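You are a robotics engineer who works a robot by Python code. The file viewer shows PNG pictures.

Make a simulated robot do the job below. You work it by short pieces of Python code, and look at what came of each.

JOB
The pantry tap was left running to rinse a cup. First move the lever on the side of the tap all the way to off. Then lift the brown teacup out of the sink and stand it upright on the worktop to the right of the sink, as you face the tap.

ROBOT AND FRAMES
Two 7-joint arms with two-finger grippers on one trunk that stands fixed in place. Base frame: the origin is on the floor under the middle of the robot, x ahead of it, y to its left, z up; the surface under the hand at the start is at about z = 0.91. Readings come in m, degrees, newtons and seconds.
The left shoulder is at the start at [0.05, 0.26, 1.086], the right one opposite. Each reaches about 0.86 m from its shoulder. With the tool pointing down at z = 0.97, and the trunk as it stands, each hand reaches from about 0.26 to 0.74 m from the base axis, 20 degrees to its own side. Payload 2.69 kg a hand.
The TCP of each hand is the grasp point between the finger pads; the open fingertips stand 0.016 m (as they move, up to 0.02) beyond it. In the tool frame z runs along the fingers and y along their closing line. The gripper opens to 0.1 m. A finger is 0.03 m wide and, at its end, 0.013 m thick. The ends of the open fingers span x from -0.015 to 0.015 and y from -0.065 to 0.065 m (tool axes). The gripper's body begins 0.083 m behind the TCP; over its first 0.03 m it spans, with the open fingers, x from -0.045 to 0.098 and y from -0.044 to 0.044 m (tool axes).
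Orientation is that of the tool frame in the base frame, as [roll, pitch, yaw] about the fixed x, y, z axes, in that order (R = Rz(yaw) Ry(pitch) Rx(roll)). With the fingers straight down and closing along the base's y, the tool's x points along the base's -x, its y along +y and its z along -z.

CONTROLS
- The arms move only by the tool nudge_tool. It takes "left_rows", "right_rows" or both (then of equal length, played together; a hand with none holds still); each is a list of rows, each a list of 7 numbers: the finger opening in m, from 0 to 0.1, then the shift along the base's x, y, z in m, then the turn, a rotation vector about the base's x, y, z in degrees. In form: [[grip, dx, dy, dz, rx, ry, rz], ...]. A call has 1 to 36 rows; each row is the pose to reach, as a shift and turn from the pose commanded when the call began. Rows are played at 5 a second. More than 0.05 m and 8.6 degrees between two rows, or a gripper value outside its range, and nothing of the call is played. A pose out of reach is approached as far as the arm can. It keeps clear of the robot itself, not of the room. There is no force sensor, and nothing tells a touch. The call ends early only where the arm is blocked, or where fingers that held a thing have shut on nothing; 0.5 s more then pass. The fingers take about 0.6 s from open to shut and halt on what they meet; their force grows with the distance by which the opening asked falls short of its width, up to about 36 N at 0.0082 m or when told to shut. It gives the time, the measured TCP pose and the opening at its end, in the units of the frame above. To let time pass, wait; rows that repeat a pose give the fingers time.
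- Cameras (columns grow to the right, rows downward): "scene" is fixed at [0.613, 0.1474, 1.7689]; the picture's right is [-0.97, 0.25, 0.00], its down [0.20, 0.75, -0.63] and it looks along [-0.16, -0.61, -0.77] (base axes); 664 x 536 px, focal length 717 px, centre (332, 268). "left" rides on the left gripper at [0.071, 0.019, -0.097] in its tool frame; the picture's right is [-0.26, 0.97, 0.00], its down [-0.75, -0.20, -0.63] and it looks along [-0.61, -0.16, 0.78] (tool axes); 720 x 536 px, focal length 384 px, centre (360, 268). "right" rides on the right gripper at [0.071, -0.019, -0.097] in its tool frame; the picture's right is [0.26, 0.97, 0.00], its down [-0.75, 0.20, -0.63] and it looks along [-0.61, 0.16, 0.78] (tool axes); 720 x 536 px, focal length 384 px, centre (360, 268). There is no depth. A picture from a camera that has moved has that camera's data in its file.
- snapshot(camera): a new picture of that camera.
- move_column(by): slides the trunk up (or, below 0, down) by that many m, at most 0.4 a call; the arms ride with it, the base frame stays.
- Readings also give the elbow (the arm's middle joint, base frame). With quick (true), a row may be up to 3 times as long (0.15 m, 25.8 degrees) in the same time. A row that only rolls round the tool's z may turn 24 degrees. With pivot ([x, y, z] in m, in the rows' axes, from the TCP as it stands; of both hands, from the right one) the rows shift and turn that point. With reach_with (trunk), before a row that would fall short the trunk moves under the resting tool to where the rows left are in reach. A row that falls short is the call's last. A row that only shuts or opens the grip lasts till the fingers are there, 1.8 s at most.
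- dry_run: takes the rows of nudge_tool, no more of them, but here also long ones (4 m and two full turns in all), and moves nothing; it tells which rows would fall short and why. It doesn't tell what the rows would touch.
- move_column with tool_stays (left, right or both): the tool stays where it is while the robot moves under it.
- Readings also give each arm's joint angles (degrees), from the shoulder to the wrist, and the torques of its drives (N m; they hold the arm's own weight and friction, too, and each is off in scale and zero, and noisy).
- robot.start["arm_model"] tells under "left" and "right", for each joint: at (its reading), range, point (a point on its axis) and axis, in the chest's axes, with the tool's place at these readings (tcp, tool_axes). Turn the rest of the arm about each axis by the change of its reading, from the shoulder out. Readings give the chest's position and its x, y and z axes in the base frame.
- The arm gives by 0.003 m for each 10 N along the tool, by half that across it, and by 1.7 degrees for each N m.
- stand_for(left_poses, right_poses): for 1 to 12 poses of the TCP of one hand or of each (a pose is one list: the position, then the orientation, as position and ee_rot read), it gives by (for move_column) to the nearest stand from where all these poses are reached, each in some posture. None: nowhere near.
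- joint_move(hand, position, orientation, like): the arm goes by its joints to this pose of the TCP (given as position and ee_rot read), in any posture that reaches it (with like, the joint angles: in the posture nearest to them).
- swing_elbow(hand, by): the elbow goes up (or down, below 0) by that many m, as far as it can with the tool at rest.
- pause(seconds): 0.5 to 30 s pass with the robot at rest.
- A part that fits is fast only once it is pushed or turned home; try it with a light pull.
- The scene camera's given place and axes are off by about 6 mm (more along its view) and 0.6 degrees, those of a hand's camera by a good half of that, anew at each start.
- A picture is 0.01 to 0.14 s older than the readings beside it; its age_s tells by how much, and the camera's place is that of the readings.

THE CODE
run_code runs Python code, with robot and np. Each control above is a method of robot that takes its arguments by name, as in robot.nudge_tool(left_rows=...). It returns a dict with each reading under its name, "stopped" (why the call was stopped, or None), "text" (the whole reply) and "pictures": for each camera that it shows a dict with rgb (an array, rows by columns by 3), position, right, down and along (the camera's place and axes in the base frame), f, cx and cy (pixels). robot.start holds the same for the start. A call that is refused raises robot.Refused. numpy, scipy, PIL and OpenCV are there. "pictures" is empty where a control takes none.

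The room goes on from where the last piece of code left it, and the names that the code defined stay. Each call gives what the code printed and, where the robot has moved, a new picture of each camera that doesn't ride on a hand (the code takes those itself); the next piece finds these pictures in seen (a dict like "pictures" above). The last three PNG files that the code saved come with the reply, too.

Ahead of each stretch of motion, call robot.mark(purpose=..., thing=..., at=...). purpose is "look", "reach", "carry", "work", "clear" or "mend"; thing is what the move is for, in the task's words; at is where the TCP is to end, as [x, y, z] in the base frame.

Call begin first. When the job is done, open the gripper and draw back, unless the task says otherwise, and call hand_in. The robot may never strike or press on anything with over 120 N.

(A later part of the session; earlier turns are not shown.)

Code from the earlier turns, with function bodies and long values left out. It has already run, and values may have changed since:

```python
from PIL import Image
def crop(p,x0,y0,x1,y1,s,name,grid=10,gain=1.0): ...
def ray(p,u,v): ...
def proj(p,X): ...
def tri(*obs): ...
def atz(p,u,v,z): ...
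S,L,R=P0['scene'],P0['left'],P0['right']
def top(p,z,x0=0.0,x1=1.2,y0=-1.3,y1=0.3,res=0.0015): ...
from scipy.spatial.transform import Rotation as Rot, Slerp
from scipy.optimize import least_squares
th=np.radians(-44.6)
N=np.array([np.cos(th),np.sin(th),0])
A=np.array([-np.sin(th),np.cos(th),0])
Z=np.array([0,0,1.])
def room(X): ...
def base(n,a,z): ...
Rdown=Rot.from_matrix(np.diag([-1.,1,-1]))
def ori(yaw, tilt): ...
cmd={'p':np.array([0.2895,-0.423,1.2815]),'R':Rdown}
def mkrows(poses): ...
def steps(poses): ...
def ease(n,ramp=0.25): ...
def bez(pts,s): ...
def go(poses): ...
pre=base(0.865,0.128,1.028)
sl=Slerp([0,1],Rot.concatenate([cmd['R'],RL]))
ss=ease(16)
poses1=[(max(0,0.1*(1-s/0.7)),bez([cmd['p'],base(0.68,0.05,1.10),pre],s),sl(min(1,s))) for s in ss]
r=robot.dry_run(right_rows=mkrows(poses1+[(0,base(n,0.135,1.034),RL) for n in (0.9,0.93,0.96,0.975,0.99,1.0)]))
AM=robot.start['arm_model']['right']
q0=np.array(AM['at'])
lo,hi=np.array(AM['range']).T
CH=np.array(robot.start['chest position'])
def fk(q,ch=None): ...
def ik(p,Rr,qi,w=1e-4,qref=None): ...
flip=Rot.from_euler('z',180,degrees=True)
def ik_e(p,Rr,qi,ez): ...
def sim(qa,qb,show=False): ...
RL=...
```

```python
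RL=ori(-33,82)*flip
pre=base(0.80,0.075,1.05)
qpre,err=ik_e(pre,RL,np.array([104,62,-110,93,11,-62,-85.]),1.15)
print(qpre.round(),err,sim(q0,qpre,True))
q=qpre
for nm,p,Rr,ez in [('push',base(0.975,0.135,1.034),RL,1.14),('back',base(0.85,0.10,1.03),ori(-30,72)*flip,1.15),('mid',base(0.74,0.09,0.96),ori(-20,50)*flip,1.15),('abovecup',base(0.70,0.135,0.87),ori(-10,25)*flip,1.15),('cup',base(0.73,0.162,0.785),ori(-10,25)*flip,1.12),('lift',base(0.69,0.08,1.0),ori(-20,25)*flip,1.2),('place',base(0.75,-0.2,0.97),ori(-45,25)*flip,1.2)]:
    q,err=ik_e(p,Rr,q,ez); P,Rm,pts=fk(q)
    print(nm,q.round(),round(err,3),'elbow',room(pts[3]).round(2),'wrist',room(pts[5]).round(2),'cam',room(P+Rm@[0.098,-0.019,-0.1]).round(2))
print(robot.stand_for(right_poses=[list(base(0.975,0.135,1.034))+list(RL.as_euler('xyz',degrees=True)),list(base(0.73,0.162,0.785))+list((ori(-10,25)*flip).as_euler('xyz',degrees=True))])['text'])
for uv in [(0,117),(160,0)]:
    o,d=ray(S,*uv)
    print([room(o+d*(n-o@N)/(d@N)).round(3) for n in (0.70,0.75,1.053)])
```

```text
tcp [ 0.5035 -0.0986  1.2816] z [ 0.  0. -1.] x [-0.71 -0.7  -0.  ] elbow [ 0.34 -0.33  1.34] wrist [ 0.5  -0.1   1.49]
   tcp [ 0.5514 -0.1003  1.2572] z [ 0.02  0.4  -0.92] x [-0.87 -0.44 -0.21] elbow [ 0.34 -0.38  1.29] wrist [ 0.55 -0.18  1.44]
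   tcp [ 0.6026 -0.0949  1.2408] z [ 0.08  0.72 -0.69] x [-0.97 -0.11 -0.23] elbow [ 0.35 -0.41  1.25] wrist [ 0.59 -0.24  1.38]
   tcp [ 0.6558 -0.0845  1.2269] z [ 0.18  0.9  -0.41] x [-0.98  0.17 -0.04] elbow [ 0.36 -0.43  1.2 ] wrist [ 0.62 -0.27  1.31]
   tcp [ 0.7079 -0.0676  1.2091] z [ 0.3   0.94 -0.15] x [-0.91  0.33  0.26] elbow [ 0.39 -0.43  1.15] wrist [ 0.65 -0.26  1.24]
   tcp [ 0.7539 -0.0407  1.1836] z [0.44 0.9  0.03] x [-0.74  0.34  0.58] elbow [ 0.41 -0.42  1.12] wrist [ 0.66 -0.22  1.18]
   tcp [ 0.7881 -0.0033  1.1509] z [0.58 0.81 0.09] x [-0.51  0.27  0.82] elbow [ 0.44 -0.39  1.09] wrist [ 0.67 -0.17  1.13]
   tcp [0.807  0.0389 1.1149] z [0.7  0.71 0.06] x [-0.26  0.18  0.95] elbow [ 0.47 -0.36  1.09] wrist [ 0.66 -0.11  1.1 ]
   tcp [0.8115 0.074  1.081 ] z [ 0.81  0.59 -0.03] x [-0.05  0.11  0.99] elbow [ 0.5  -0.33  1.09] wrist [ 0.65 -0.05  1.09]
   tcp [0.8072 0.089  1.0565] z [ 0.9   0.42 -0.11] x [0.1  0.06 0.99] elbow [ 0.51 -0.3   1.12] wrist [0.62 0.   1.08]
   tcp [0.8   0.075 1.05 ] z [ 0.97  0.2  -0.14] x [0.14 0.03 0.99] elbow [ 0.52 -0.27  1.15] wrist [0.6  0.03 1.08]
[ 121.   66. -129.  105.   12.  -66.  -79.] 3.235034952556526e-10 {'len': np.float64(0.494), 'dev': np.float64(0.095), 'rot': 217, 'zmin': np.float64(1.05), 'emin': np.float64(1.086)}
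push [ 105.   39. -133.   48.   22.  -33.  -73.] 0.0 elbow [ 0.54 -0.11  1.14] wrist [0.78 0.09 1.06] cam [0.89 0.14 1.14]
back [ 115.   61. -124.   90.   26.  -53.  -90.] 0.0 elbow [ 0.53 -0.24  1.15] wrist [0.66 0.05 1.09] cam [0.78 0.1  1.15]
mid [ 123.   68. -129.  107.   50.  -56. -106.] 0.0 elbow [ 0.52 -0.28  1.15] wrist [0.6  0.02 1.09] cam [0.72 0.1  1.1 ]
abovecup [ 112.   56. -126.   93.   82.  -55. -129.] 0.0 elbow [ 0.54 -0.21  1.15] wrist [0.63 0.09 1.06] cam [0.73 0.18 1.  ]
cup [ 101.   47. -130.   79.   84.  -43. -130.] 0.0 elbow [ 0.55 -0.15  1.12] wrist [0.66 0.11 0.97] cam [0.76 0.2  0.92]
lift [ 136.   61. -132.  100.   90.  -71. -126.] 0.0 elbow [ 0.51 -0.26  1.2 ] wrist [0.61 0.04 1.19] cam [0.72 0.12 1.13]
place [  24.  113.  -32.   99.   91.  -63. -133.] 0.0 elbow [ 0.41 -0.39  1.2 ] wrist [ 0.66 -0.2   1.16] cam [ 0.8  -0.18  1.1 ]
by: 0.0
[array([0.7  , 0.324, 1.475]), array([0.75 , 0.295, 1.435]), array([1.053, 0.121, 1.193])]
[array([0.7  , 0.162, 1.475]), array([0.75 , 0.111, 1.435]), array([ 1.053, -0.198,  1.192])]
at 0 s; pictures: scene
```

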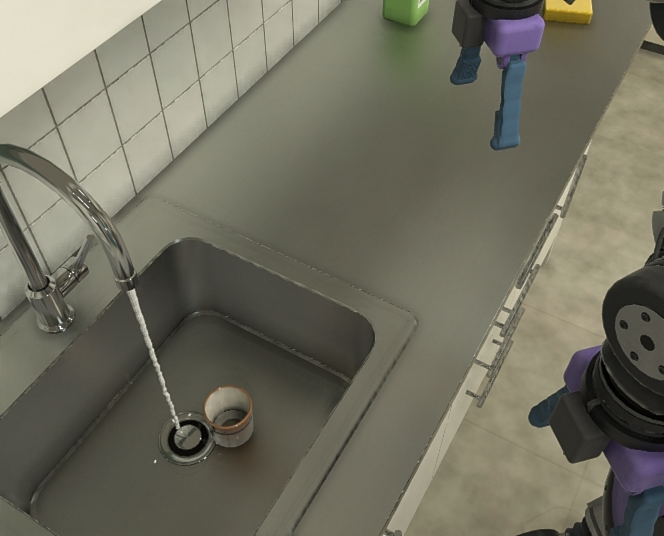

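```python
qpre,err=ik_e(pre,RL,qpre,1.135)
robot.mark(purpose='reach',thing='lever on the side of the tap',at=[float(v) for v in base(0.92,0.135,1.025)])
r=robot.joint_move(hand='right',position=[float(v) for v in pre],orientation=[float(v) for v in RL.as_euler('xyz',degrees=True)],like=[float(v) for v in qpre])
cmd['p'],cmd['R']=pre.copy(),RL
print(r['text']);print(pre,RL.as_euler('xyz',degrees=True))
R1=robot.snapshot(camera='right')['pictures']['right']
Image.fromarray(R1['rgb']).resize((1440,1072),Image.LANCZOS).save('a.png')
```

```text
t: 4.5
left_position: [0.3759, -0.0175, 1.2589]
left_ee_rot: [-179.9, -0.1, -180.0]
left_width: 0.1002
left_joint angles: [133.7, 1.9, -80.4, 63.9, -51.9, 115.6, -105.1]
left_joint torques: [14.0, 4.36, 5.53, -2.8, 0.15, -0.01, -0.02]
left_elbow: [0.2828, 0.2517, 1.3159]
right_position: [0.621, -0.5089, 1.0488]
right_ee_rot: [178.8, -82.0, -31.7]
right_width: 0.1
right_joint angles: [111.1, 69.0, -116.6, 105.7, 10.5, -66.6, -84.4]
right_joint torques: [14.47, -4.91, 7.67, -0.44, -1.05, -0.07, 0.08]
right_elbow: [0.1789, -0.5605, 1.1252]
trunk travel left (down, up): [-0.144, 0.179]
chest position: [0.0001, -0.0003, 1.0831]
chest axes: [[1.0, 0.0001, 0.0001], [-0.0001, 1.0, 0.0001], [-0.0001, -0.0001, 1.0]]
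[ 0.6223 -0.5083  1.05  ] [180. -82. -33.]
at 5 s; pictures: scene, a.png
```

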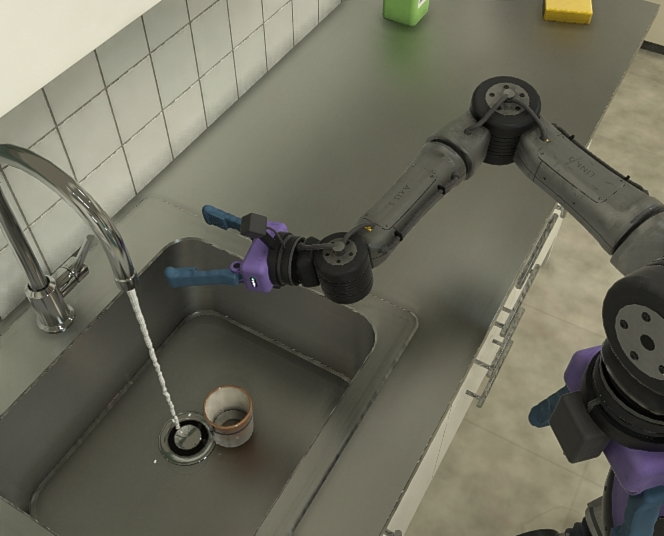

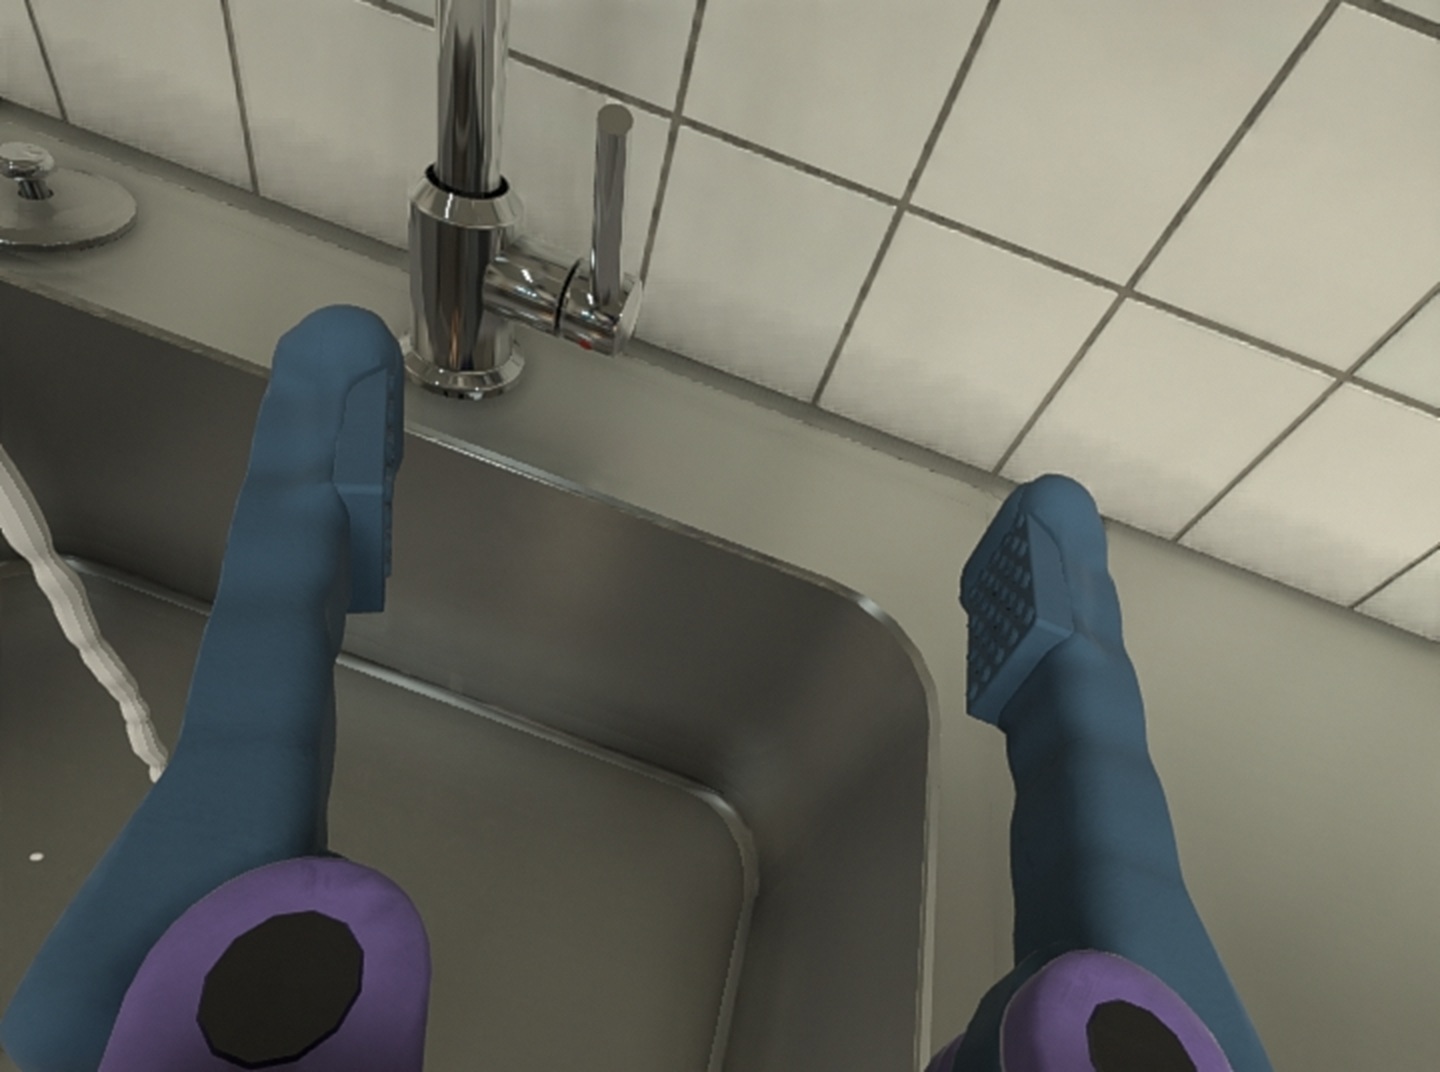

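```python
S1=seen['scene']
crop(R1,190,40,340,210,6,'a.png',gain=1.3)
crop(S1,150,190,290,300,7,'b.png',gain=1.3)
for nm,obs in dict(tip=[(S,90,237),(R,185,390.5),(L,90.5,430),(R1,307.3,60)],red=[(R,192,347),(L,123,387.8),(R1,292.7,171.8)]).items():
    X,e=tri(*obs);print(nm,room(X),e)
    for o in obs[:-1]:
        X,e=tri(o,obs[-1]);print('  ',room(X),e)
Pm=np.array(r['right_position']);Rm=Rot.from_euler('xyz',r['right_ee_rot'],degrees=True)
for y in (-0.057,0.057): print(proj(S1,Pm+Rm.apply([0,y,0.016])),proj(S1,Pm+Rm.apply([0.012,y,0.016])),proj(R1,Pm+Rm.apply([0.012,y,0.014])))
```

```text
tip [0.9386 0.1374 1.0481] [array([ 0.1, -0.4]), array([ 2. , -2.3]), array([1.1, 2. ]), array([ 5. , -0.6])]
   [0.9372 0.139  1.0482] [array([0.1, 0.8]), array([ 1.5, -1.1])]
   [0.9544 0.1452 1.0414] [array([-0.1, -0.5]), array([-0.6, -1.3])]
   [0.9242 0.1361 1.052 ] [array([-0.1,  0.1]), array([-0.1,  0.5])]
red [0.9794 0.1454 0.9446] [array([ 2.4, -1.6]), array([0.9, 1.4]), array([ 5.2, -1.1])]
   [1.0032 0.1566 0.9275] [array([ 0.6, -1.3]), array([ 0. , -2.7])]
   [0.9628 0.1447 0.9524] [array([-0.1,  0.5]), array([0.1, 1.3])]
[172.229  273.9406] [169.4434 267.8241] [188.3576 158.6643]
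[208.8041 213.2228] [206.5399 206.9852] [526.7267 239.8612]
at 5 s; pictures: a.png, b.png
```

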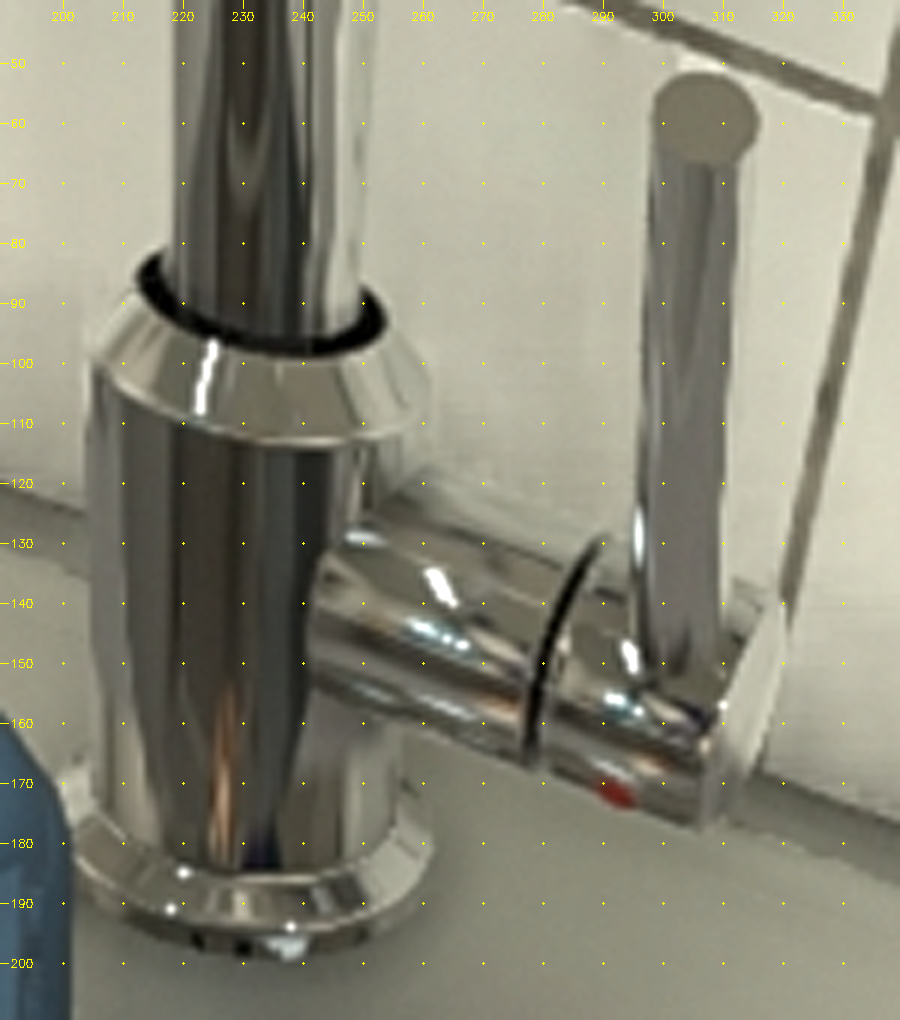

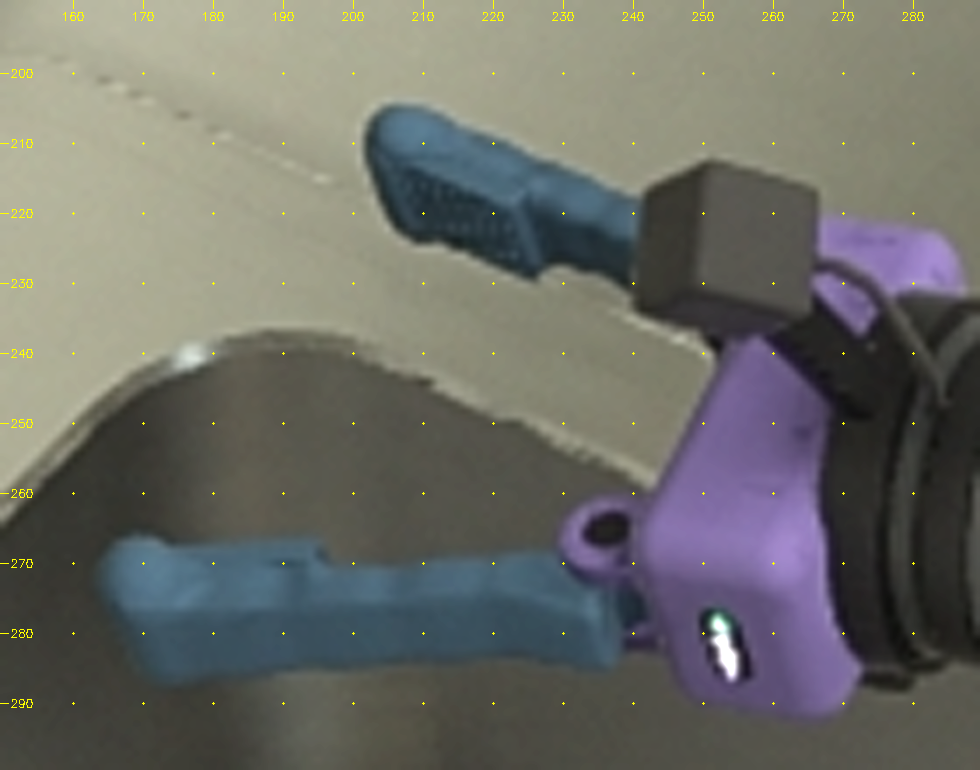

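```python
from scipy.ndimage import map_coordinates, gaussian_filter
def atn(p,u,v,n):
    o,d=ray(p,u,v);return o+d*(n-o@N)/(d@N)
def cross_refine(p,X,rad=7,Lm=0.025):
    g=gaussian_filter(p['rgb'].astype(float).mean(2),0.8); g=g-gaussian_filter(g,4)
    t=np.linspace(-Lm,Lm,41)
    pts=np.array([proj(p,X+A*s) for s in t]+[proj(p,X+Z*s) for s in t]);c=proj(p,X)
    H,W=g.shape
    if pts[:,0].min()<3 or pts[:,1].min()<3 or pts[:,0].max()>W-3 or pts[:,1].max()>H-3: return None
    best=(1e9,0,0)
    for du in np.arange(-rad,rad+.01,0.25):
        for dv in np.arange(-rad,rad+.01,0.25):
            v=map_coordinates(g,[pts[:,1]+dv,pts[:,0]+du],order=1); s=np.maximum(v,-25).mean()
            if s<best[0]: best=(s,du,dv,np.mean(v<-3))
    uv=c+best[1:3]; px=p['rgb'][np.clip(np.round(pts[:,1]+best[2]).astype(int),0,H-1),np.clip(np.round(pts[:,0]+best[1]).astype(int),0,W-1)].astype(int)
    if np.mean(px[:,2]>px[:,0]+8)>0.02: return None
    return uv.round(2),round(best[0],1),round(best[3],2)
for uv in [(678,117),(903,207),(1127,291),(1343,378),(816,405),(996,473)]: print(room(atn(R1,uv[0]/2-.25,uv[1]/2-.25,1.053)))
c0=room(atn(R1,451.2,103.2,1.053)); c1=room(atn(R1,563.2,145.2,1.053)); pitch=c0[1]-c1[1]
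TC={}
for i in range(-3,7):
    for j in range(0,2):
        X=base(1.053,c0[1]+i*pitch,c0[2]+j*pitch)
        out={nm:cross_refine(p,X) for nm,p in dict(S=S,L=L,R=R,R1=R1).items()}
        out={k:v for k,v in out.items() if v is not None and v[2]>0.9}
        TC[i,j]=out; print(i,j,out)
```

```text
[1.053  0.1467 1.014 ]
[1.053  0.0445 1.0126]
[ 1.053  -0.0576  1.0133]
[ 1.053  -0.1592  1.0117]
[1.053  0.0439 0.9045]
[ 1.053  -0.0577  0.9044]
-3 0 {'S': (array([198.72,  78.38]), np.float64(-19.7), np.float64(1.0))}
-3 1 {'S': (array([189.48,  21.91]), np.float64(-21.8), np.float64(1.0))}
-2 0 {'S': (array([162.03, 110.01]), np.float64(-20.8), np.float64(1.0)), 'R1': (array([671.  , 188.14]), np.float64(-25.0), np.float64(1.0))}
-2 1 {'S': (array([149.51,  52.92]), np.float64(-22.8), np.float64(1.0))}
-1 0 {'S': (array([121.73, 144.81]), np.float64(-21.1), np.float64(1.0)), 'R': (array([ 23.65, 322.44]), np.float64(-24.8), np.float64(1.0)), 'R1': (array([560.93, 145.69]), np.float64(-25.0), np.float64(1.0))}
-1 1 {'S': (array([105.07,  87.8 ]), np.float64(-23.8), np.float64(1.0))}
0 0 {'L': (array([ 36.58, 426.54]), np.float64(-24.8), np.float64(1.0)), 'R1': (array([450.22, 102.21]), np.float64(-25.0), np.float64(1.0))}
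0 1 {'S': (array([ 56.46, 125.86]), np.float64(-23.9), np.float64(1.0))}
1 0 {'L': (array([ 98.72, 441.1 ]), np.float64(-23.0), np.float64(0.98)), 'R1': (array([338.6 ,  57.93]), np.float64(-25.0), np.float64(1.0))}
1 1 {'L': (array([ 62.66, 507.93]), np.float64(-23.7), np.float64(1.0))}
2 0 {}
2 1 {}
3 0 {'R': (array([227.29, 446.57]), np.float64(-21.1), np.float64(1.0))}
3 1 {}
4 0 {'L': (array([256.23, 477.89]), np.float64(-24.6), np.float64(1.0)), 'R': (array([260.62, 466.77]), np.float64(-16.2), np.float64(0.95))}
4 1 {}
5 0 {'L': (array([300.56, 488.31]), np.float64(-23.8), np.float64(1.0)), 'R': (array([289.65, 484.57]), np.float64(-13.8), np.float64(0.93))}
5 1 {}
6 0 {'L': (array([341.81, 497.96]), np.float64(-23.1), np.float64(1.0)), 'R': (array([315.16, 499.96]), np.float64(-16.0), np.float64(1.0))}
6 1 {}
at 5 s; pictures: none, as the robot has not moved
```

```python
crop(S,440,40,530,160,8,'a.png',gain=1.3)
crop(S,370,290,430,350,12,'b.png',gain=1.3)
crop(R,325,75,385,135,12,'c.png',gain=1.3)
views={'S':(S,'s'),'L':(L,'l'),'R':(R,'r'),'R1':(R1,'r')}
def corr(p,x):
    B=np.stack([p['right'],p['down'],p['along']],1)
    B2=B@Rot.from_rotvec(np.radians(x[3:6])).as_matrix()
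    q=dict(p);q['position']=p['position']+B@x[:3];q['right'],q['down'],q['along']=B2.T;return q
ties=dict(tip=[('S',90,237,.7),('R',185,390.5,.7),('L',90.5,430,.7),('R1',307.2,59.2,.7)],
 red=[('R',192,347,1),('L',123,387.8,.7),('R1',292.4,171.8,.7)],
 collar=[('S',38.5,282,1.2),('R',203.5,389,1.2),('R1',233,88.5,1.5)],
 hubend=[('R',180,351.5,1),('R1',314,157.5,1.5)],
 rim=[('S',227,406.5,.6),('R',324,247.7,.6)],
 drain=[('S',187.7,437.5,1),('L',221,257.5,1.5),('R',315,249,1.5)],
 fl=[('S',169.5,271,1.2),('R1',174,178,6)],fr=[('S',207,209.5,1.2),('R1',530,260,6)])
def BA(ties,views,show=True):
    names=list(ties)
    X0=[tri(*[(views[v][0],u,w) for v,u,w,s in ties[k]])[0] for k in names]
    x0=np.r_[np.zeros(18),1.053,c0[1],c0[2],pitch,pitch,-44.6,np.ravel(X0)]
    sig=np.r_[.004,.004,.007,.4,.4,.4,[.0025,.0025,.004,.3,.3,.3]*2]
    def cams(x): return {k:corr(p,x[dict(s=0,l=6,r=12)[c]:][:6]) for k,(p,c) in views.items()}
    def f(x):
        C=cams(x);res=list(x[:18]/sig)
        n,a0,z0,pa,pz,t=x[18:24];t=np.radians(t);Nn=np.array([np.cos(t),np.sin(t),0]);Aa=np.array([-np.sin(t),np.cos(t),0])
        for (i,j),o in TC.items():
            for k,v in o.items():
                s=3 if (k=='R1' and i==-1) else (1.2 if k=='R1' else .6)
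                res+=list((proj(C[k],n*Nn+(a0+i*pa)*Aa+(z0+j*pz)*Z)-v[0])/s)
        for m,k in enumerate(names):
            for v,u,w,s in ties[k]: res+=list((proj(C[v],x[24+3*m:27+3*m])-[u,w])/s)
        return np.array(res)
    s=least_squares(f,x0,x_scale='jac');sd=np.sqrt(np.diag(np.linalg.inv(s.jac.T@s.jac)))
    print('rms',np.sqrt(np.mean(s.fun**2)));print(s.x[:18].reshape(3,6));print('wall',s.x[18:24])
    for m,k in enumerate(names): print(k,room(s.x[24+3*m:27+3*m]),sd[24+3*m:27+3*m])
    return s.x,cams(s.x)
xb,C=BA(ties,views)
```

```text
rms 0.3068491505379857
[[ 0.0008 -0.0005  0.0016  0.0346  0.2352 -0.0251]
 [ 0.0001  0.0006  0.0003 -0.0621 -0.1533 -0.2193]
 [ 0.0011 -0.0012  0.0011  0.0857  0.3622 -0.036 ]]
wall [  1.0507   0.0488   1.0163   0.1006   0.1089 -44.8862]
tip [0.9313 0.1359 1.0517] [0.0028 0.0014 0.0022]
red [0.9704 0.1441 0.951 ] [0.0036 0.0019 0.003 ]
collar [0.9842 0.2027 0.993 ] [0.0036 0.0016 0.0027]
hubend [0.9806 0.1317 0.9638] [0.0067 0.0034 0.0051]
rim [0.7231 0.16   0.8134] [0.0027 0.0014 0.0036]
drain [0.7795 0.203  0.7303] [0.0034 0.0025 0.0053]
fl [0.7995 0.1324 1.0556] [0.0028 0.0019 0.003 ]
fr [0.8245 0.017  1.0541] [0.0026 0.0066 0.0059]
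at 5 s; pictures: a.png, b.png, c.png
```

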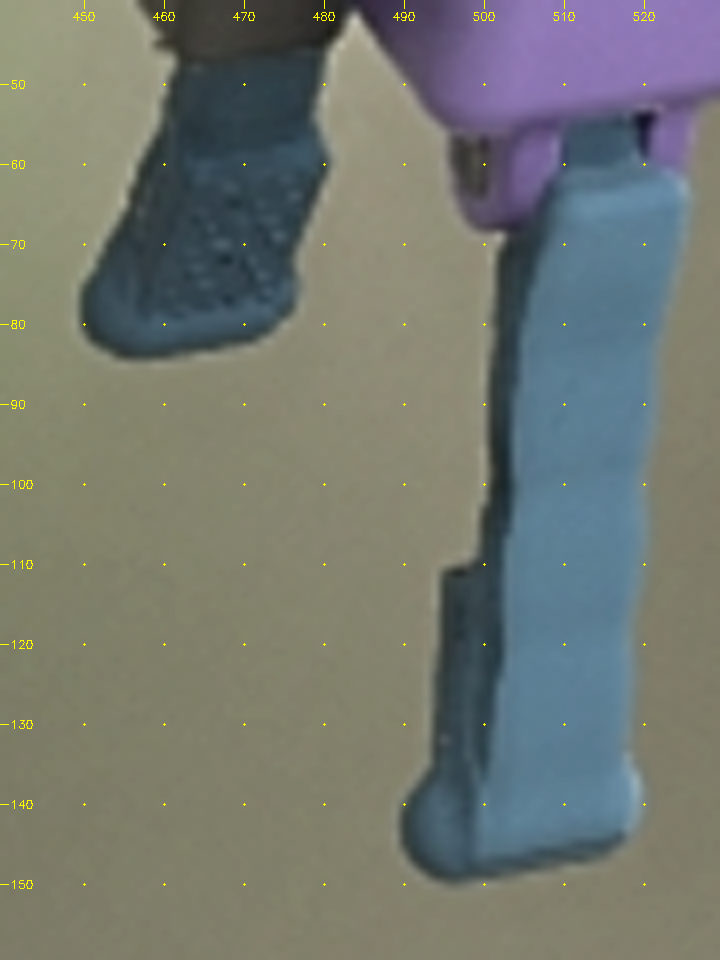

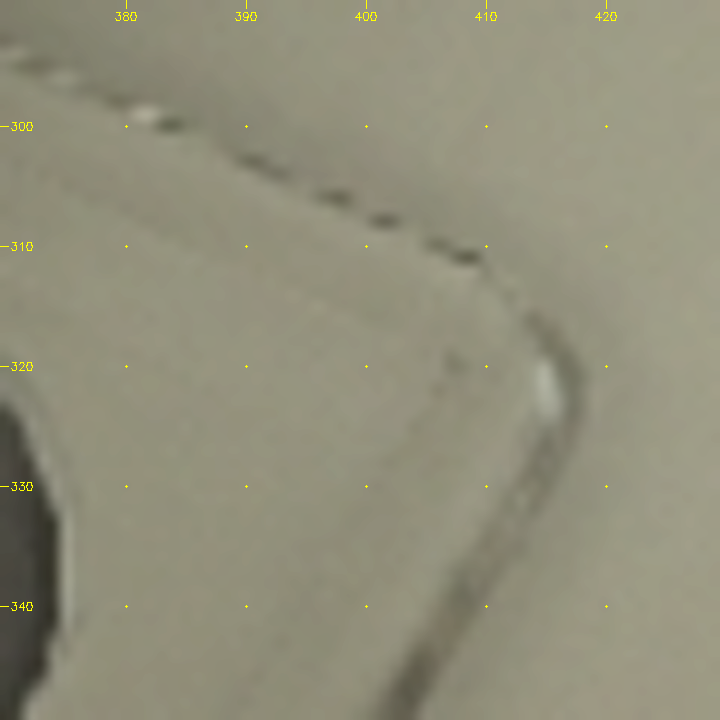

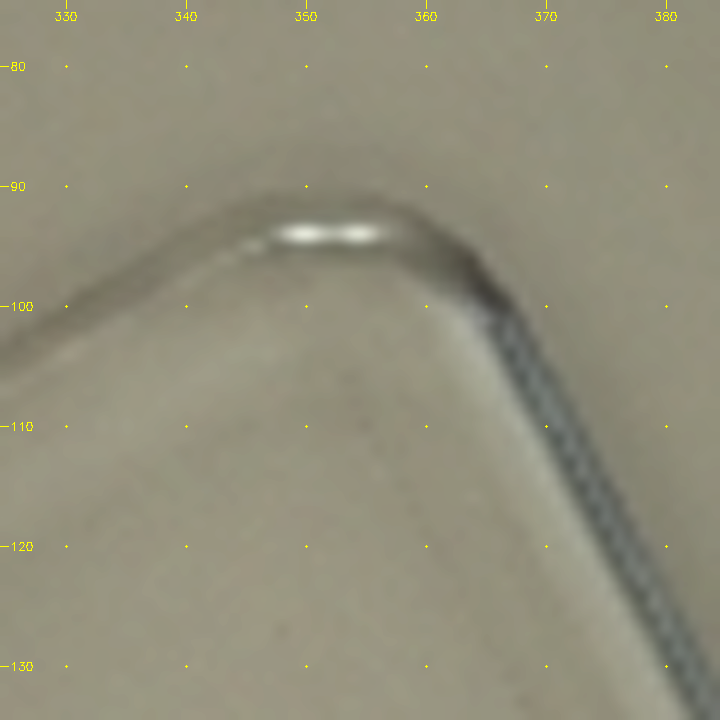

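```python
RP=ori(-37,82)*flip
hub=np.array([0.9842,0.959])
def tcp_for(phi,rad=0.088,a=0.1375):
    f=np.radians(phi); c=hub+rad*np.array([-np.sin(f),np.cos(f)])+0.010*np.array([-np.cos(f),-np.sin(f)])
    return base(c[0],a-0.0013,c[1])-RP.apply([0.008,0,0.013])
near=tcp_for(30)-0.012*N-0.003*Z
print(room(near),room(tcp_for(0)))
sl=Slerp([0,1],Rot.concatenate([cmd['R'],RP]))
ss=ease(7,0.35); gs=[0.07,0.04,0.0,0,0,0,0]
poses=[(g,bez([cmd['p'],base(0.86,0.125,1.022),near],s),sl(min(1,s))) for g,s in zip(gs,ss)]
print(steps(poses))
d=robot.dry_run(right_rows=mkrows(poses+[(0,tcp_for(f),RP) for f in (30,20,10,0,-5)]));print(d['text'])
if 'every row' in d['text']:
    robot.mark(purpose='reach',thing='lever on the side of the tap',at=[float(v) for v in near])
    r=go(poses)
    R2=robot.snapshot(camera='right')['pictures']['right']
    crop(R2,220,90,480,330,4,'a.png',grid=20,gain=1.3)
```

```text
[0.9057 0.1344 1.0211] [0.9603 0.1344 1.0409]
(np.float64(0.03058394116975926), np.float64(0.8634361233480218))
every row is in reach
stopped None
t: 6.4
right_position: [0.74, -0.5414, 1.0217]
right_ee_rot: [178.7, -82.0, -35.8]
right_width: 0.0001
right_joint angles: [101.6, 49.2, -116.5, 70.9, 13.2, -54.5, -78.7]
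right_joint torques: [19.72, -2.97, 6.54, -1.86, -1.07, -0.18, 0.18]
right_elbow: [0.2743, -0.4959, 1.1245]
right joints allow a turn about the tool's z of: [360.0, -110.0]
trunk travel left (down, up): [-0.144, 0.179]
chest position: [-0.0004, 0.0, 1.0847]
chest axes: [[1.0, 0.0, 0.0], [0.0, 1.0, 0.0], [0.0, 0.0, 1.0]]
cmd [ 0.7392 -0.5403  1.0211] [180. -82. -37.]
at 6 s; pictures: scene, a.png
```

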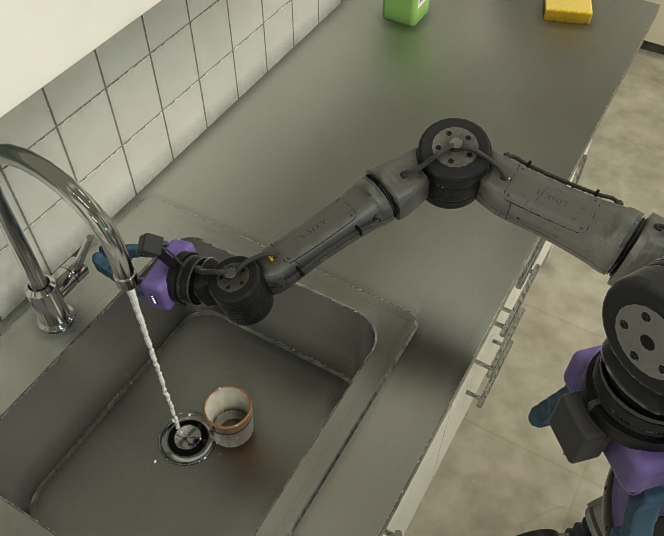

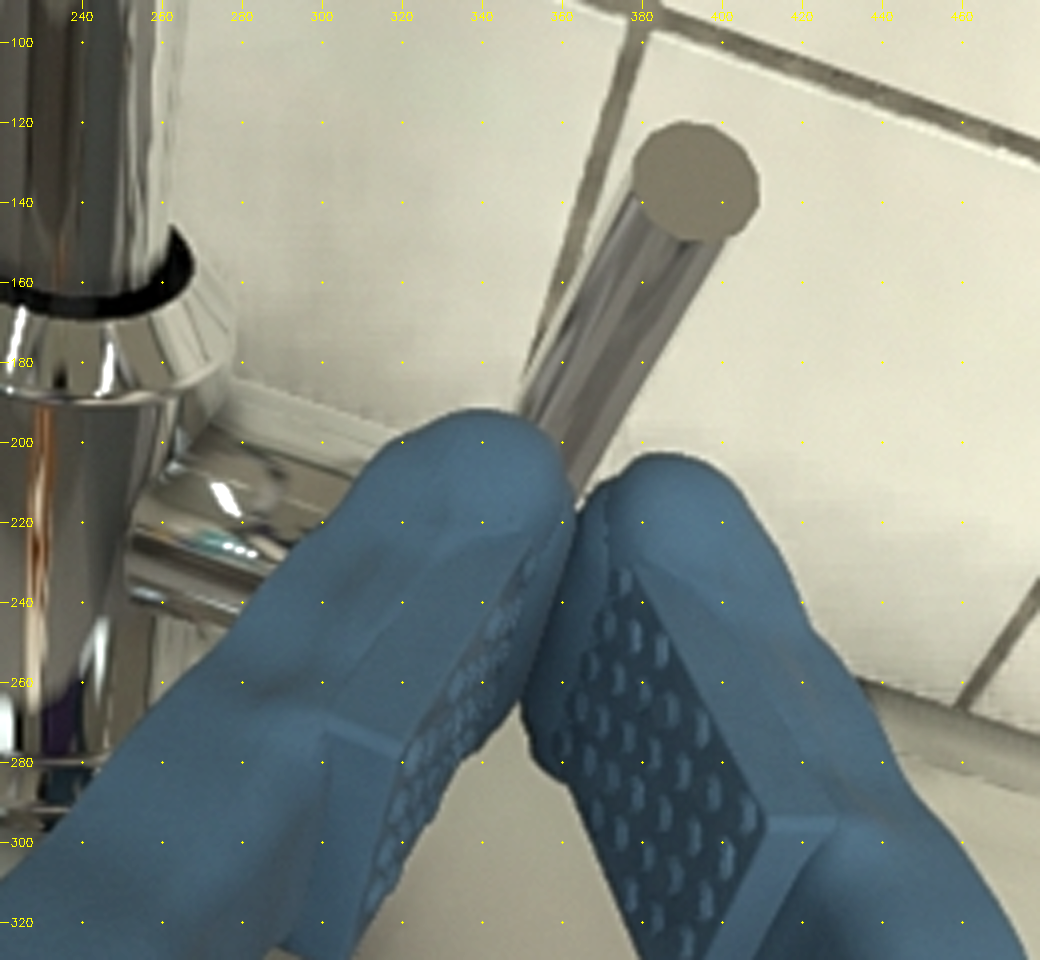

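```python
S2=seen['scene']
views['R2']=(R2,'r'); ties['tip'].append(('R2',393.5,134.5,1.2))
ties['cl']=[('S',96.5,258,1.5),('R2',340,213,5)]
xb,C=BA(ties,views)
def meas(r): return np.array(r['right_position']),Rot.from_euler('xyz',r['right_ee_rot'],degrees=True)
Pm,Rm=meas(r)
for uv in [(363,217),(340,213),(387,222)]:
    o,d=ray(C['R2'],*uv); ot=Rm.inv().apply(o-Pm);dt=Rm.inv().apply(d)
    X=ot+dt*(0.009-ot[0])/dt[0]; print(uv,X,room(Pm+Rm.apply(X)))
crop(S2,40,210,160,310,8,'a.png',gain=1.3)
Image.fromarray(R2['rgb']).save('b.png')
```

```text
rms 0.3660293563034831
[[ 0.0011 -0.001   0.0032  0.017   0.3191  0.0425]
 [-0.0003  0.0005 -0.0001 -0.0468 -0.202  -0.1557]
 [ 0.0006  0.0004 -0.0003  0.1936  0.5165  0.1474]]
wall [  1.0473   0.0494   1.0174   0.1003   0.1086 -44.9758]
tip [0.9287 0.1347 1.0528] [0.002 0.001 0.002]
red [0.9675 0.1429 0.9525] [0.0032 0.0017 0.0028]
collar [0.9815 0.2012 0.9943] [0.003  0.0014 0.0025]
hubend [0.9778 0.1306 0.9652] [0.0062 0.0032 0.0048]
rim [0.7209 0.1593 0.8158] [0.0023 0.0012 0.0031]
drain [0.777 0.202 0.733] [0.0029 0.0024 0.0049]
fl [0.7971 0.1315 1.0565] [0.0024 0.0018 0.0028]
fr [0.8225 0.0162 1.0544] [0.0023 0.0063 0.0057]
cl [0.9192 0.1434 1.0252] [0.0033 0.0038 0.0045]
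(363, 217) [ 0.009  -0.0002  0.0085] [0.9166 0.1356 1.0294]
(340, 213) [ 0.009  -0.0077  0.0077] [0.9148 0.143  1.0295]
(387, 222) [0.009  0.008  0.0088] [0.918  0.1276 1.0294]
at 6 s; pictures: a.png, b.png
```

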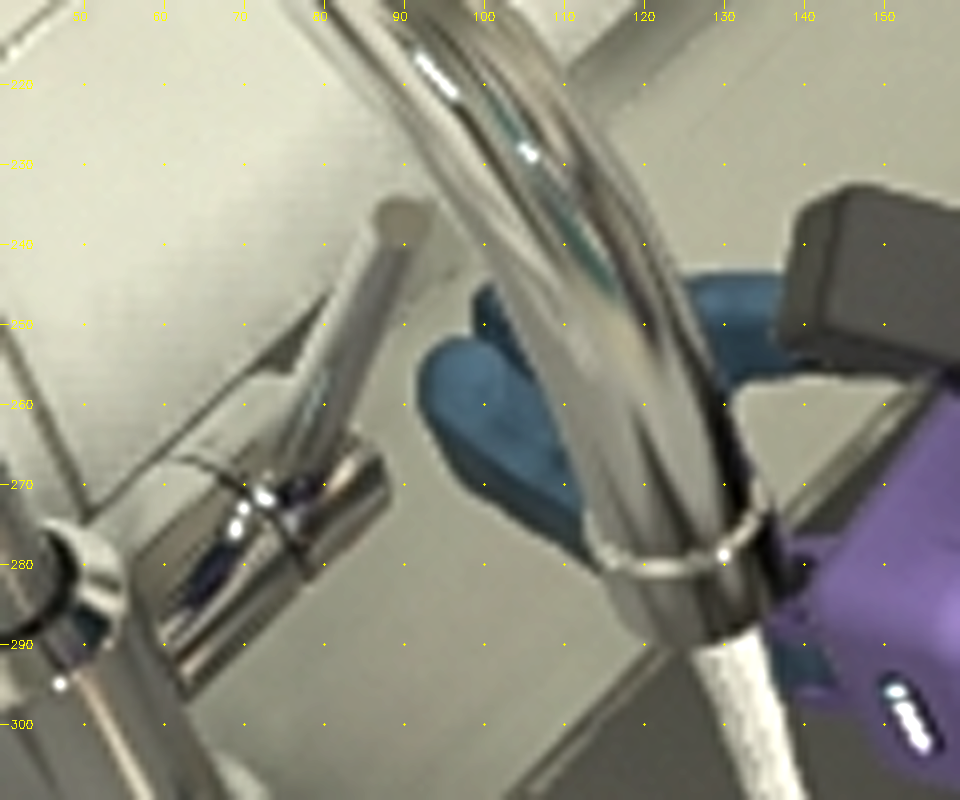

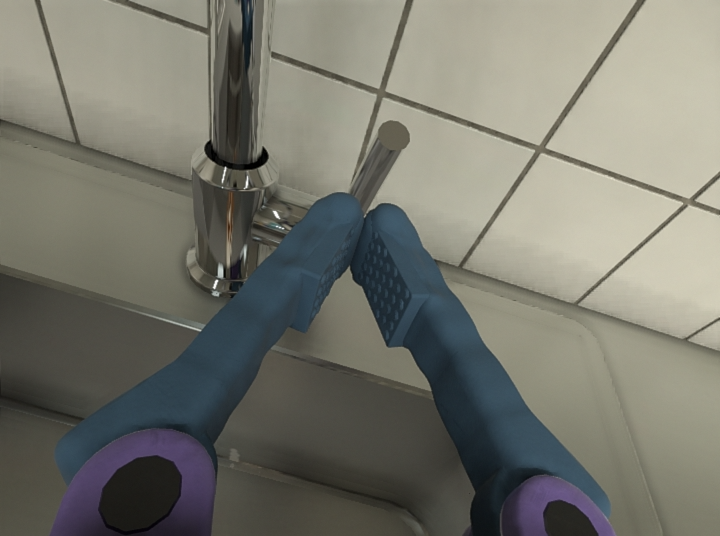

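```python
phis=[34,29,23,17,11.5,7,3.3,0.5,-1.2]
poses=[(0,tcp_for(f),RP) for f in phis]
print([room(p[1]) for p in poses])
robot.mark(purpose='work',thing='lever on the side of the tap',at=[float(v) for v in poses[-1][1]])
r=go(poses)
R3=robot.snapshot(camera='right')['pictures']['right'];S3=robot.snapshot(camera='scene')['pictures']['scene']
crop(R3,220,90,480,330,4,'a.png',grid=20,gain=1.3)
crop(S3,20,190,140,310,8,'b.png',gain=1.3)
```

```text
[array([0.9128, 0.1344, 1.0203]), array([0.9189, 0.1344, 1.025 ]), array([0.9267, 0.1344, 1.03  ]), array([0.935 , 0.1344, 1.0341]), array([0.943 , 0.1344, 1.0371]), array([0.9497, 0.1344, 1.039 ]), array([0.9553, 0.1344, 1.0402]), array([0.9596, 0.1344, 1.0408]), array([0.9622, 0.1344, 1.0411])]
stopped None
t: 8.6
right_position: [0.7767, -0.5781, 1.0387]
right_ee_rot: [178.6, -81.9, -35.4]
right_width: 0.0001
right_joint angles: [99.7, 43.5, -115.1, 53.1, 17.9, -43.0, -84.0]
right_joint torques: [24.6, -2.75, 6.33, -3.19, -1.78, 0.03, 0.16]
right_elbow: [0.3007, -0.4741, 1.1192]
right joints allow a turn about the tool's z of: [360.0, -100.0]
trunk travel left (down, up): [-0.144, 0.179]
chest position: [-0.0009, 0.0001, 1.0847]
chest axes: [[1.0, 0.0, 0.0006], [0.0, 1.0, -0.0001], [-0.0006, 0.0001, 1.0]]
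cmd [ 0.7794 -0.5799  1.0411] [180. -82. -37.]
at 9 s; pictures: scene, a.png, b.png
```

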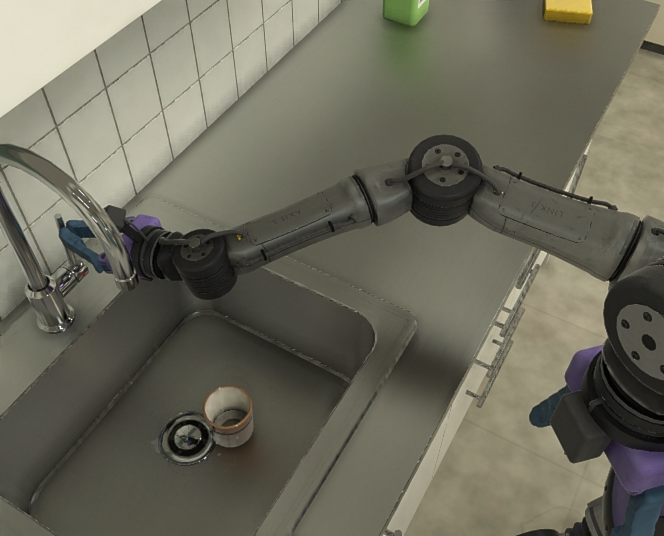

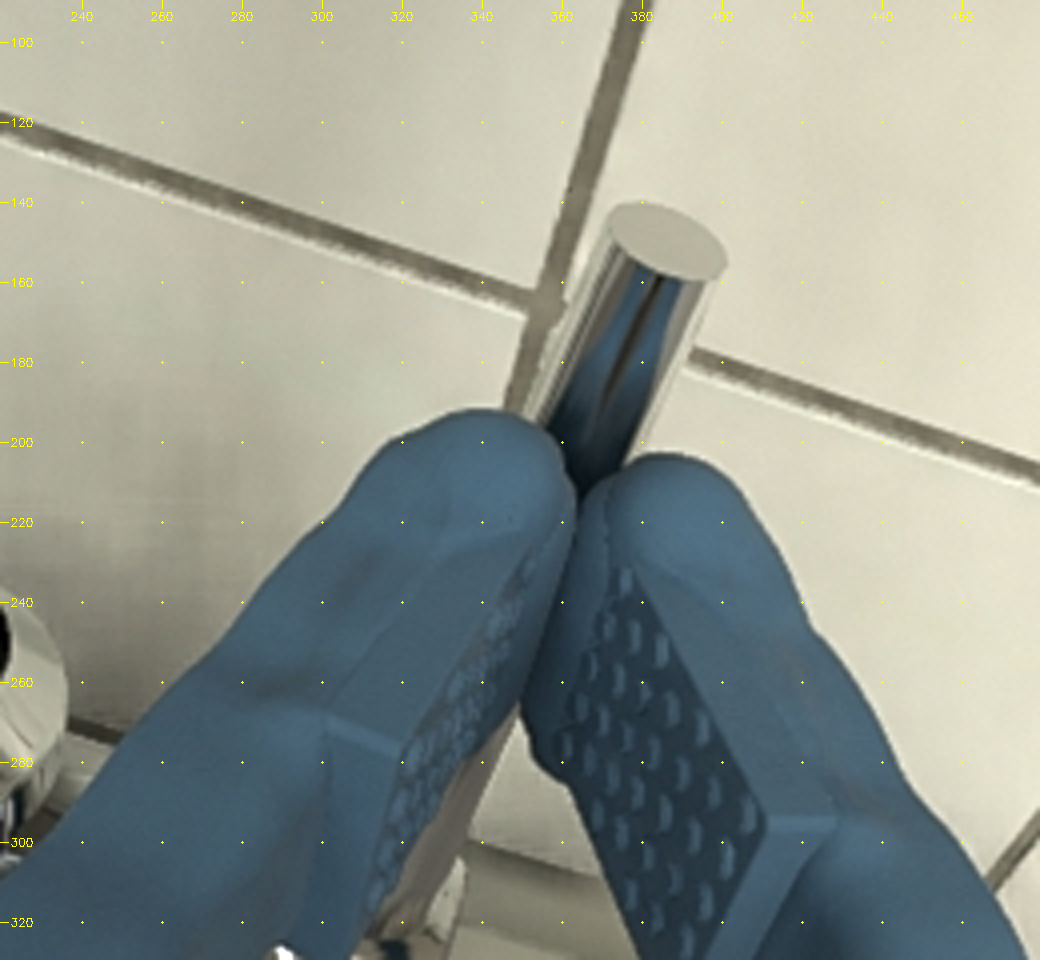

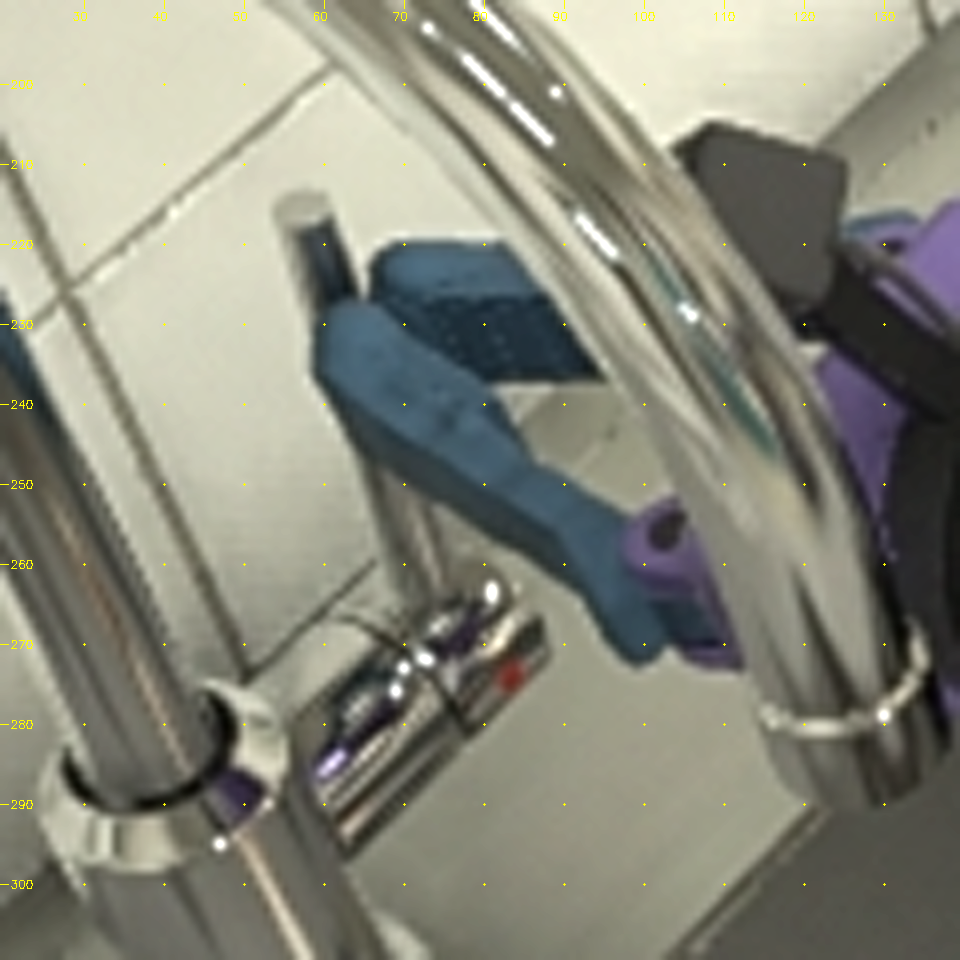

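```python
views['R3']=(R3,'r'); ties['tip2']=[('S',57.3,215.8,.7),('R3',386.2,149.7,1.2)]
TC[1,0]['R3']=(np.array([355.5,166.5]),0,1)
cr=cross_refine(R2,base(1.049,c0[1]+pitch,1.016),rad=10);print(cr); TC[1,0]['R2']=cr
cr=cross_refine(R2,base(1.049,c0[1]+0.002,1.016),rad=12);print(cr); TC[0,0]['R2']=cr
xb,C=BA(ties,views)
def fitcircle(obs,x0):
    def f(x):
        res=[]
        for k,pts in obs:
            for u,v in pts:
                X=atz(C[k],u,v,x[2]);res.append((np.linalg.norm(X[:2]-x[:2])-x[3])*1000)
        return res
    s=least_squares(f,x0);return s.x,np.round(s.fun,1)
rimS=[(202.2,408),(205,398),(215,388),(228,384.3),(242,387.5),(250,396),(252,404),(248.5,415),(238,425),(225,429),(212,425.5),(204.5,417.5)]
rimR=[(303.7,247),(307,239),(314,233.3),(323,231.3),(333,234),(341,240),(344.2,249),(341,257.5),(334,262.7),(325,264.3),(314,261.7),(306.5,256)]
cupx,e=fitcircle([('S',rimS),('R',rimR)],[0.63,-0.39,0.815,0.037]);print(cupx,room(cupx[:3]),e)
# bottom outline
botS=[(216,443.5),(222,446),(230,447.2),(239,445.3),(247,440),(251.5,433)]
botR=[(311,220),(316,215.3),(324,213.3),(332,214.7),(339,219.3)]
botL=[(193,220),(201,218.3),(210,221),(217,226),(221,233)]
def f(x):
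    return [(np.linalg.norm(atz(C[k],u,v,x[0])[:2]-cupx[:2])-x[1])*1000 for k,pts in [('S',botS),('R',botR),('L',botL)] for u,v in pts]
s=least_squares(f,[0.74,0.035]);print(s.x,np.round(s.fun,1))
print(fitcircle([('S',botS),('R',botR),('L',botL)],[0.63,-0.39,0.74,0.035]))
crop(S3,150,370,270,480,8,'a.png',gain=1.3)
```

```text
(array([381.86,  91.62]), np.float64(-23.9), np.float64(1.0))
(array([541.02, 149.31]), np.float64(-24.4), np.float64(1.0))
rms 0.6633762960141105
[[ 0.002  -0.0016  0.0072  0.0182  0.3828  0.1103]
 [-0.0004  0.0005  0.0012 -0.0668 -0.3778 -0.0916]
 [ 0.0005  0.0014 -0.0015  0.2712  0.6626  0.2095]]
wall [  1.0412   0.0469   1.0206   0.0993   0.1076 -44.8922]
tip [0.926  0.1338 1.0539] [0.0018 0.0009 0.0019]
red [0.9628 0.1411 0.9557] [0.0029 0.0016 0.0026]
collar [0.9776 0.1991 0.9964] [0.0027 0.0014 0.0024]
hubend [0.9724 0.1287 0.9686] [0.0059 0.003  0.0046]
rim [0.7182 0.1581 0.8194] [0.0021 0.0012 0.0029]
drain [0.774  0.2004 0.7373] [0.0027 0.0023 0.0047]
fl [0.7944 0.1301 1.0581] [0.0023 0.0017 0.0027]
fr [0.8188 0.0163 1.0566] [0.0022 0.0061 0.0055]
cl [0.9141 0.1429 1.0287] [0.0031 0.0036 0.0043]
tip2 [0.9792 0.1322 1.0665] [0.0022 0.0019 0.0023]
[ 0.6223 -0.3914  0.8218  0.0362] [0.7179 0.1583 0.8218] [-0.   0.   0.2  0.1  0.3  0.3  0.3 -0.5 -0.4  0.7  0.4 -0.  -0.1 -0.8
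  0.   0.6 -0.5 -0.2 -0.  -0.1  0.1 -0.3 -0.4  0.3]
[0.7603 0.035 ] [ 1.2  0.7  0.8  0.7  0.2 -0.9 -0.4  1.1  1.2  0.5 -0.5 -1.8 -0.  -0.4
 -0.6 -1.9]
(array([ 0.6231, -0.392 ,  0.7586,  0.0348]), array([ 0.7,  0.3,  0.6,  0.9,  0.7, -0.1, -0.9,  0.7,  1. ,  0.7,  0.1,
       -1.5,  0.1, -0.4, -0.8, -2.1]))
at 9 s; pictures: a.png
```

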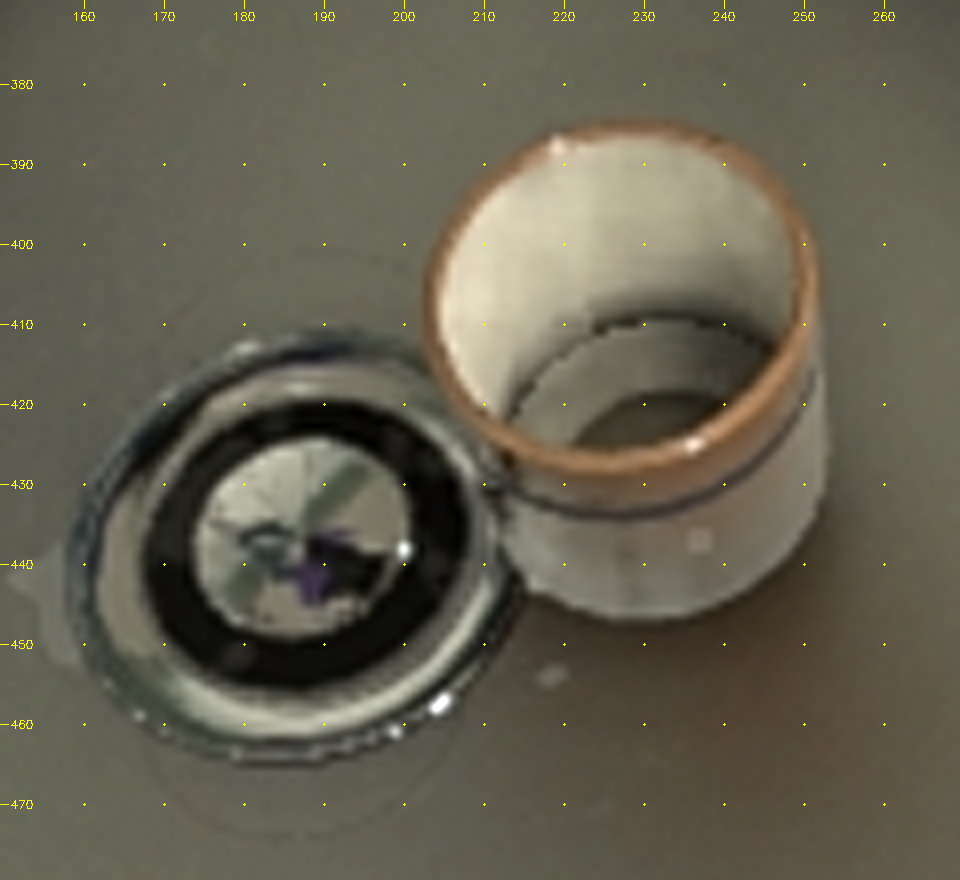

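```python
poses=[(0,cmd['p']+0.003*N-0.001*Z,RP)]
robot.mark(purpose='work',thing='lever on the side of the tap',at=[float(v) for v in poses[-1][1]])
r3=r
r=go(poses)
print(room(meas(r3)[0]),room(meas(r)[0]),room(cmd['p']))
R4=robot.snapshot(camera='right')['pictures']['right'];S4=robot.snapshot(camera='scene')['pictures']['scene']
crop(R4,220,90,480,330,4,'a.png',grid=20,gain=1.3)
crop(S4,20,190,140,310,8,'b.png',gain=1.3)
```

```text
stopped None
t: 9.1
right_position: [0.7768, -0.5782, 1.0387]
right_ee_rot: [178.6, -82.0, -35.4]
right_width: 0.0001
right_joint angles: [99.6, 43.4, -115.1, 52.9, 17.8, -42.9, -83.9]
right_joint torques: [25.04, -2.18, 6.6, -3.71, -1.82, 0.08, 0.17]
right_elbow: [0.2991, -0.473, 1.1197]
right joints allow a turn about the tool's z of: [360.0, -100.0]
trunk travel left (down, up): [-0.144, 0.179]
chest position: [-0.0016, 0.001, 1.0853]
chest axes: [[1.0, 0.0, 0.0011], [0.0, 1.0, -0.0005], [-0.0011, 0.0005, 1.0]]
cmd [ 0.7816 -0.582   1.0401] [180. -82. -37.]
[0.9589 0.1337 1.0387] [0.9591 0.1337 1.0387] [0.9652 0.1344 1.0401]
at 9 s; pictures: scene, a.png, b.png
```

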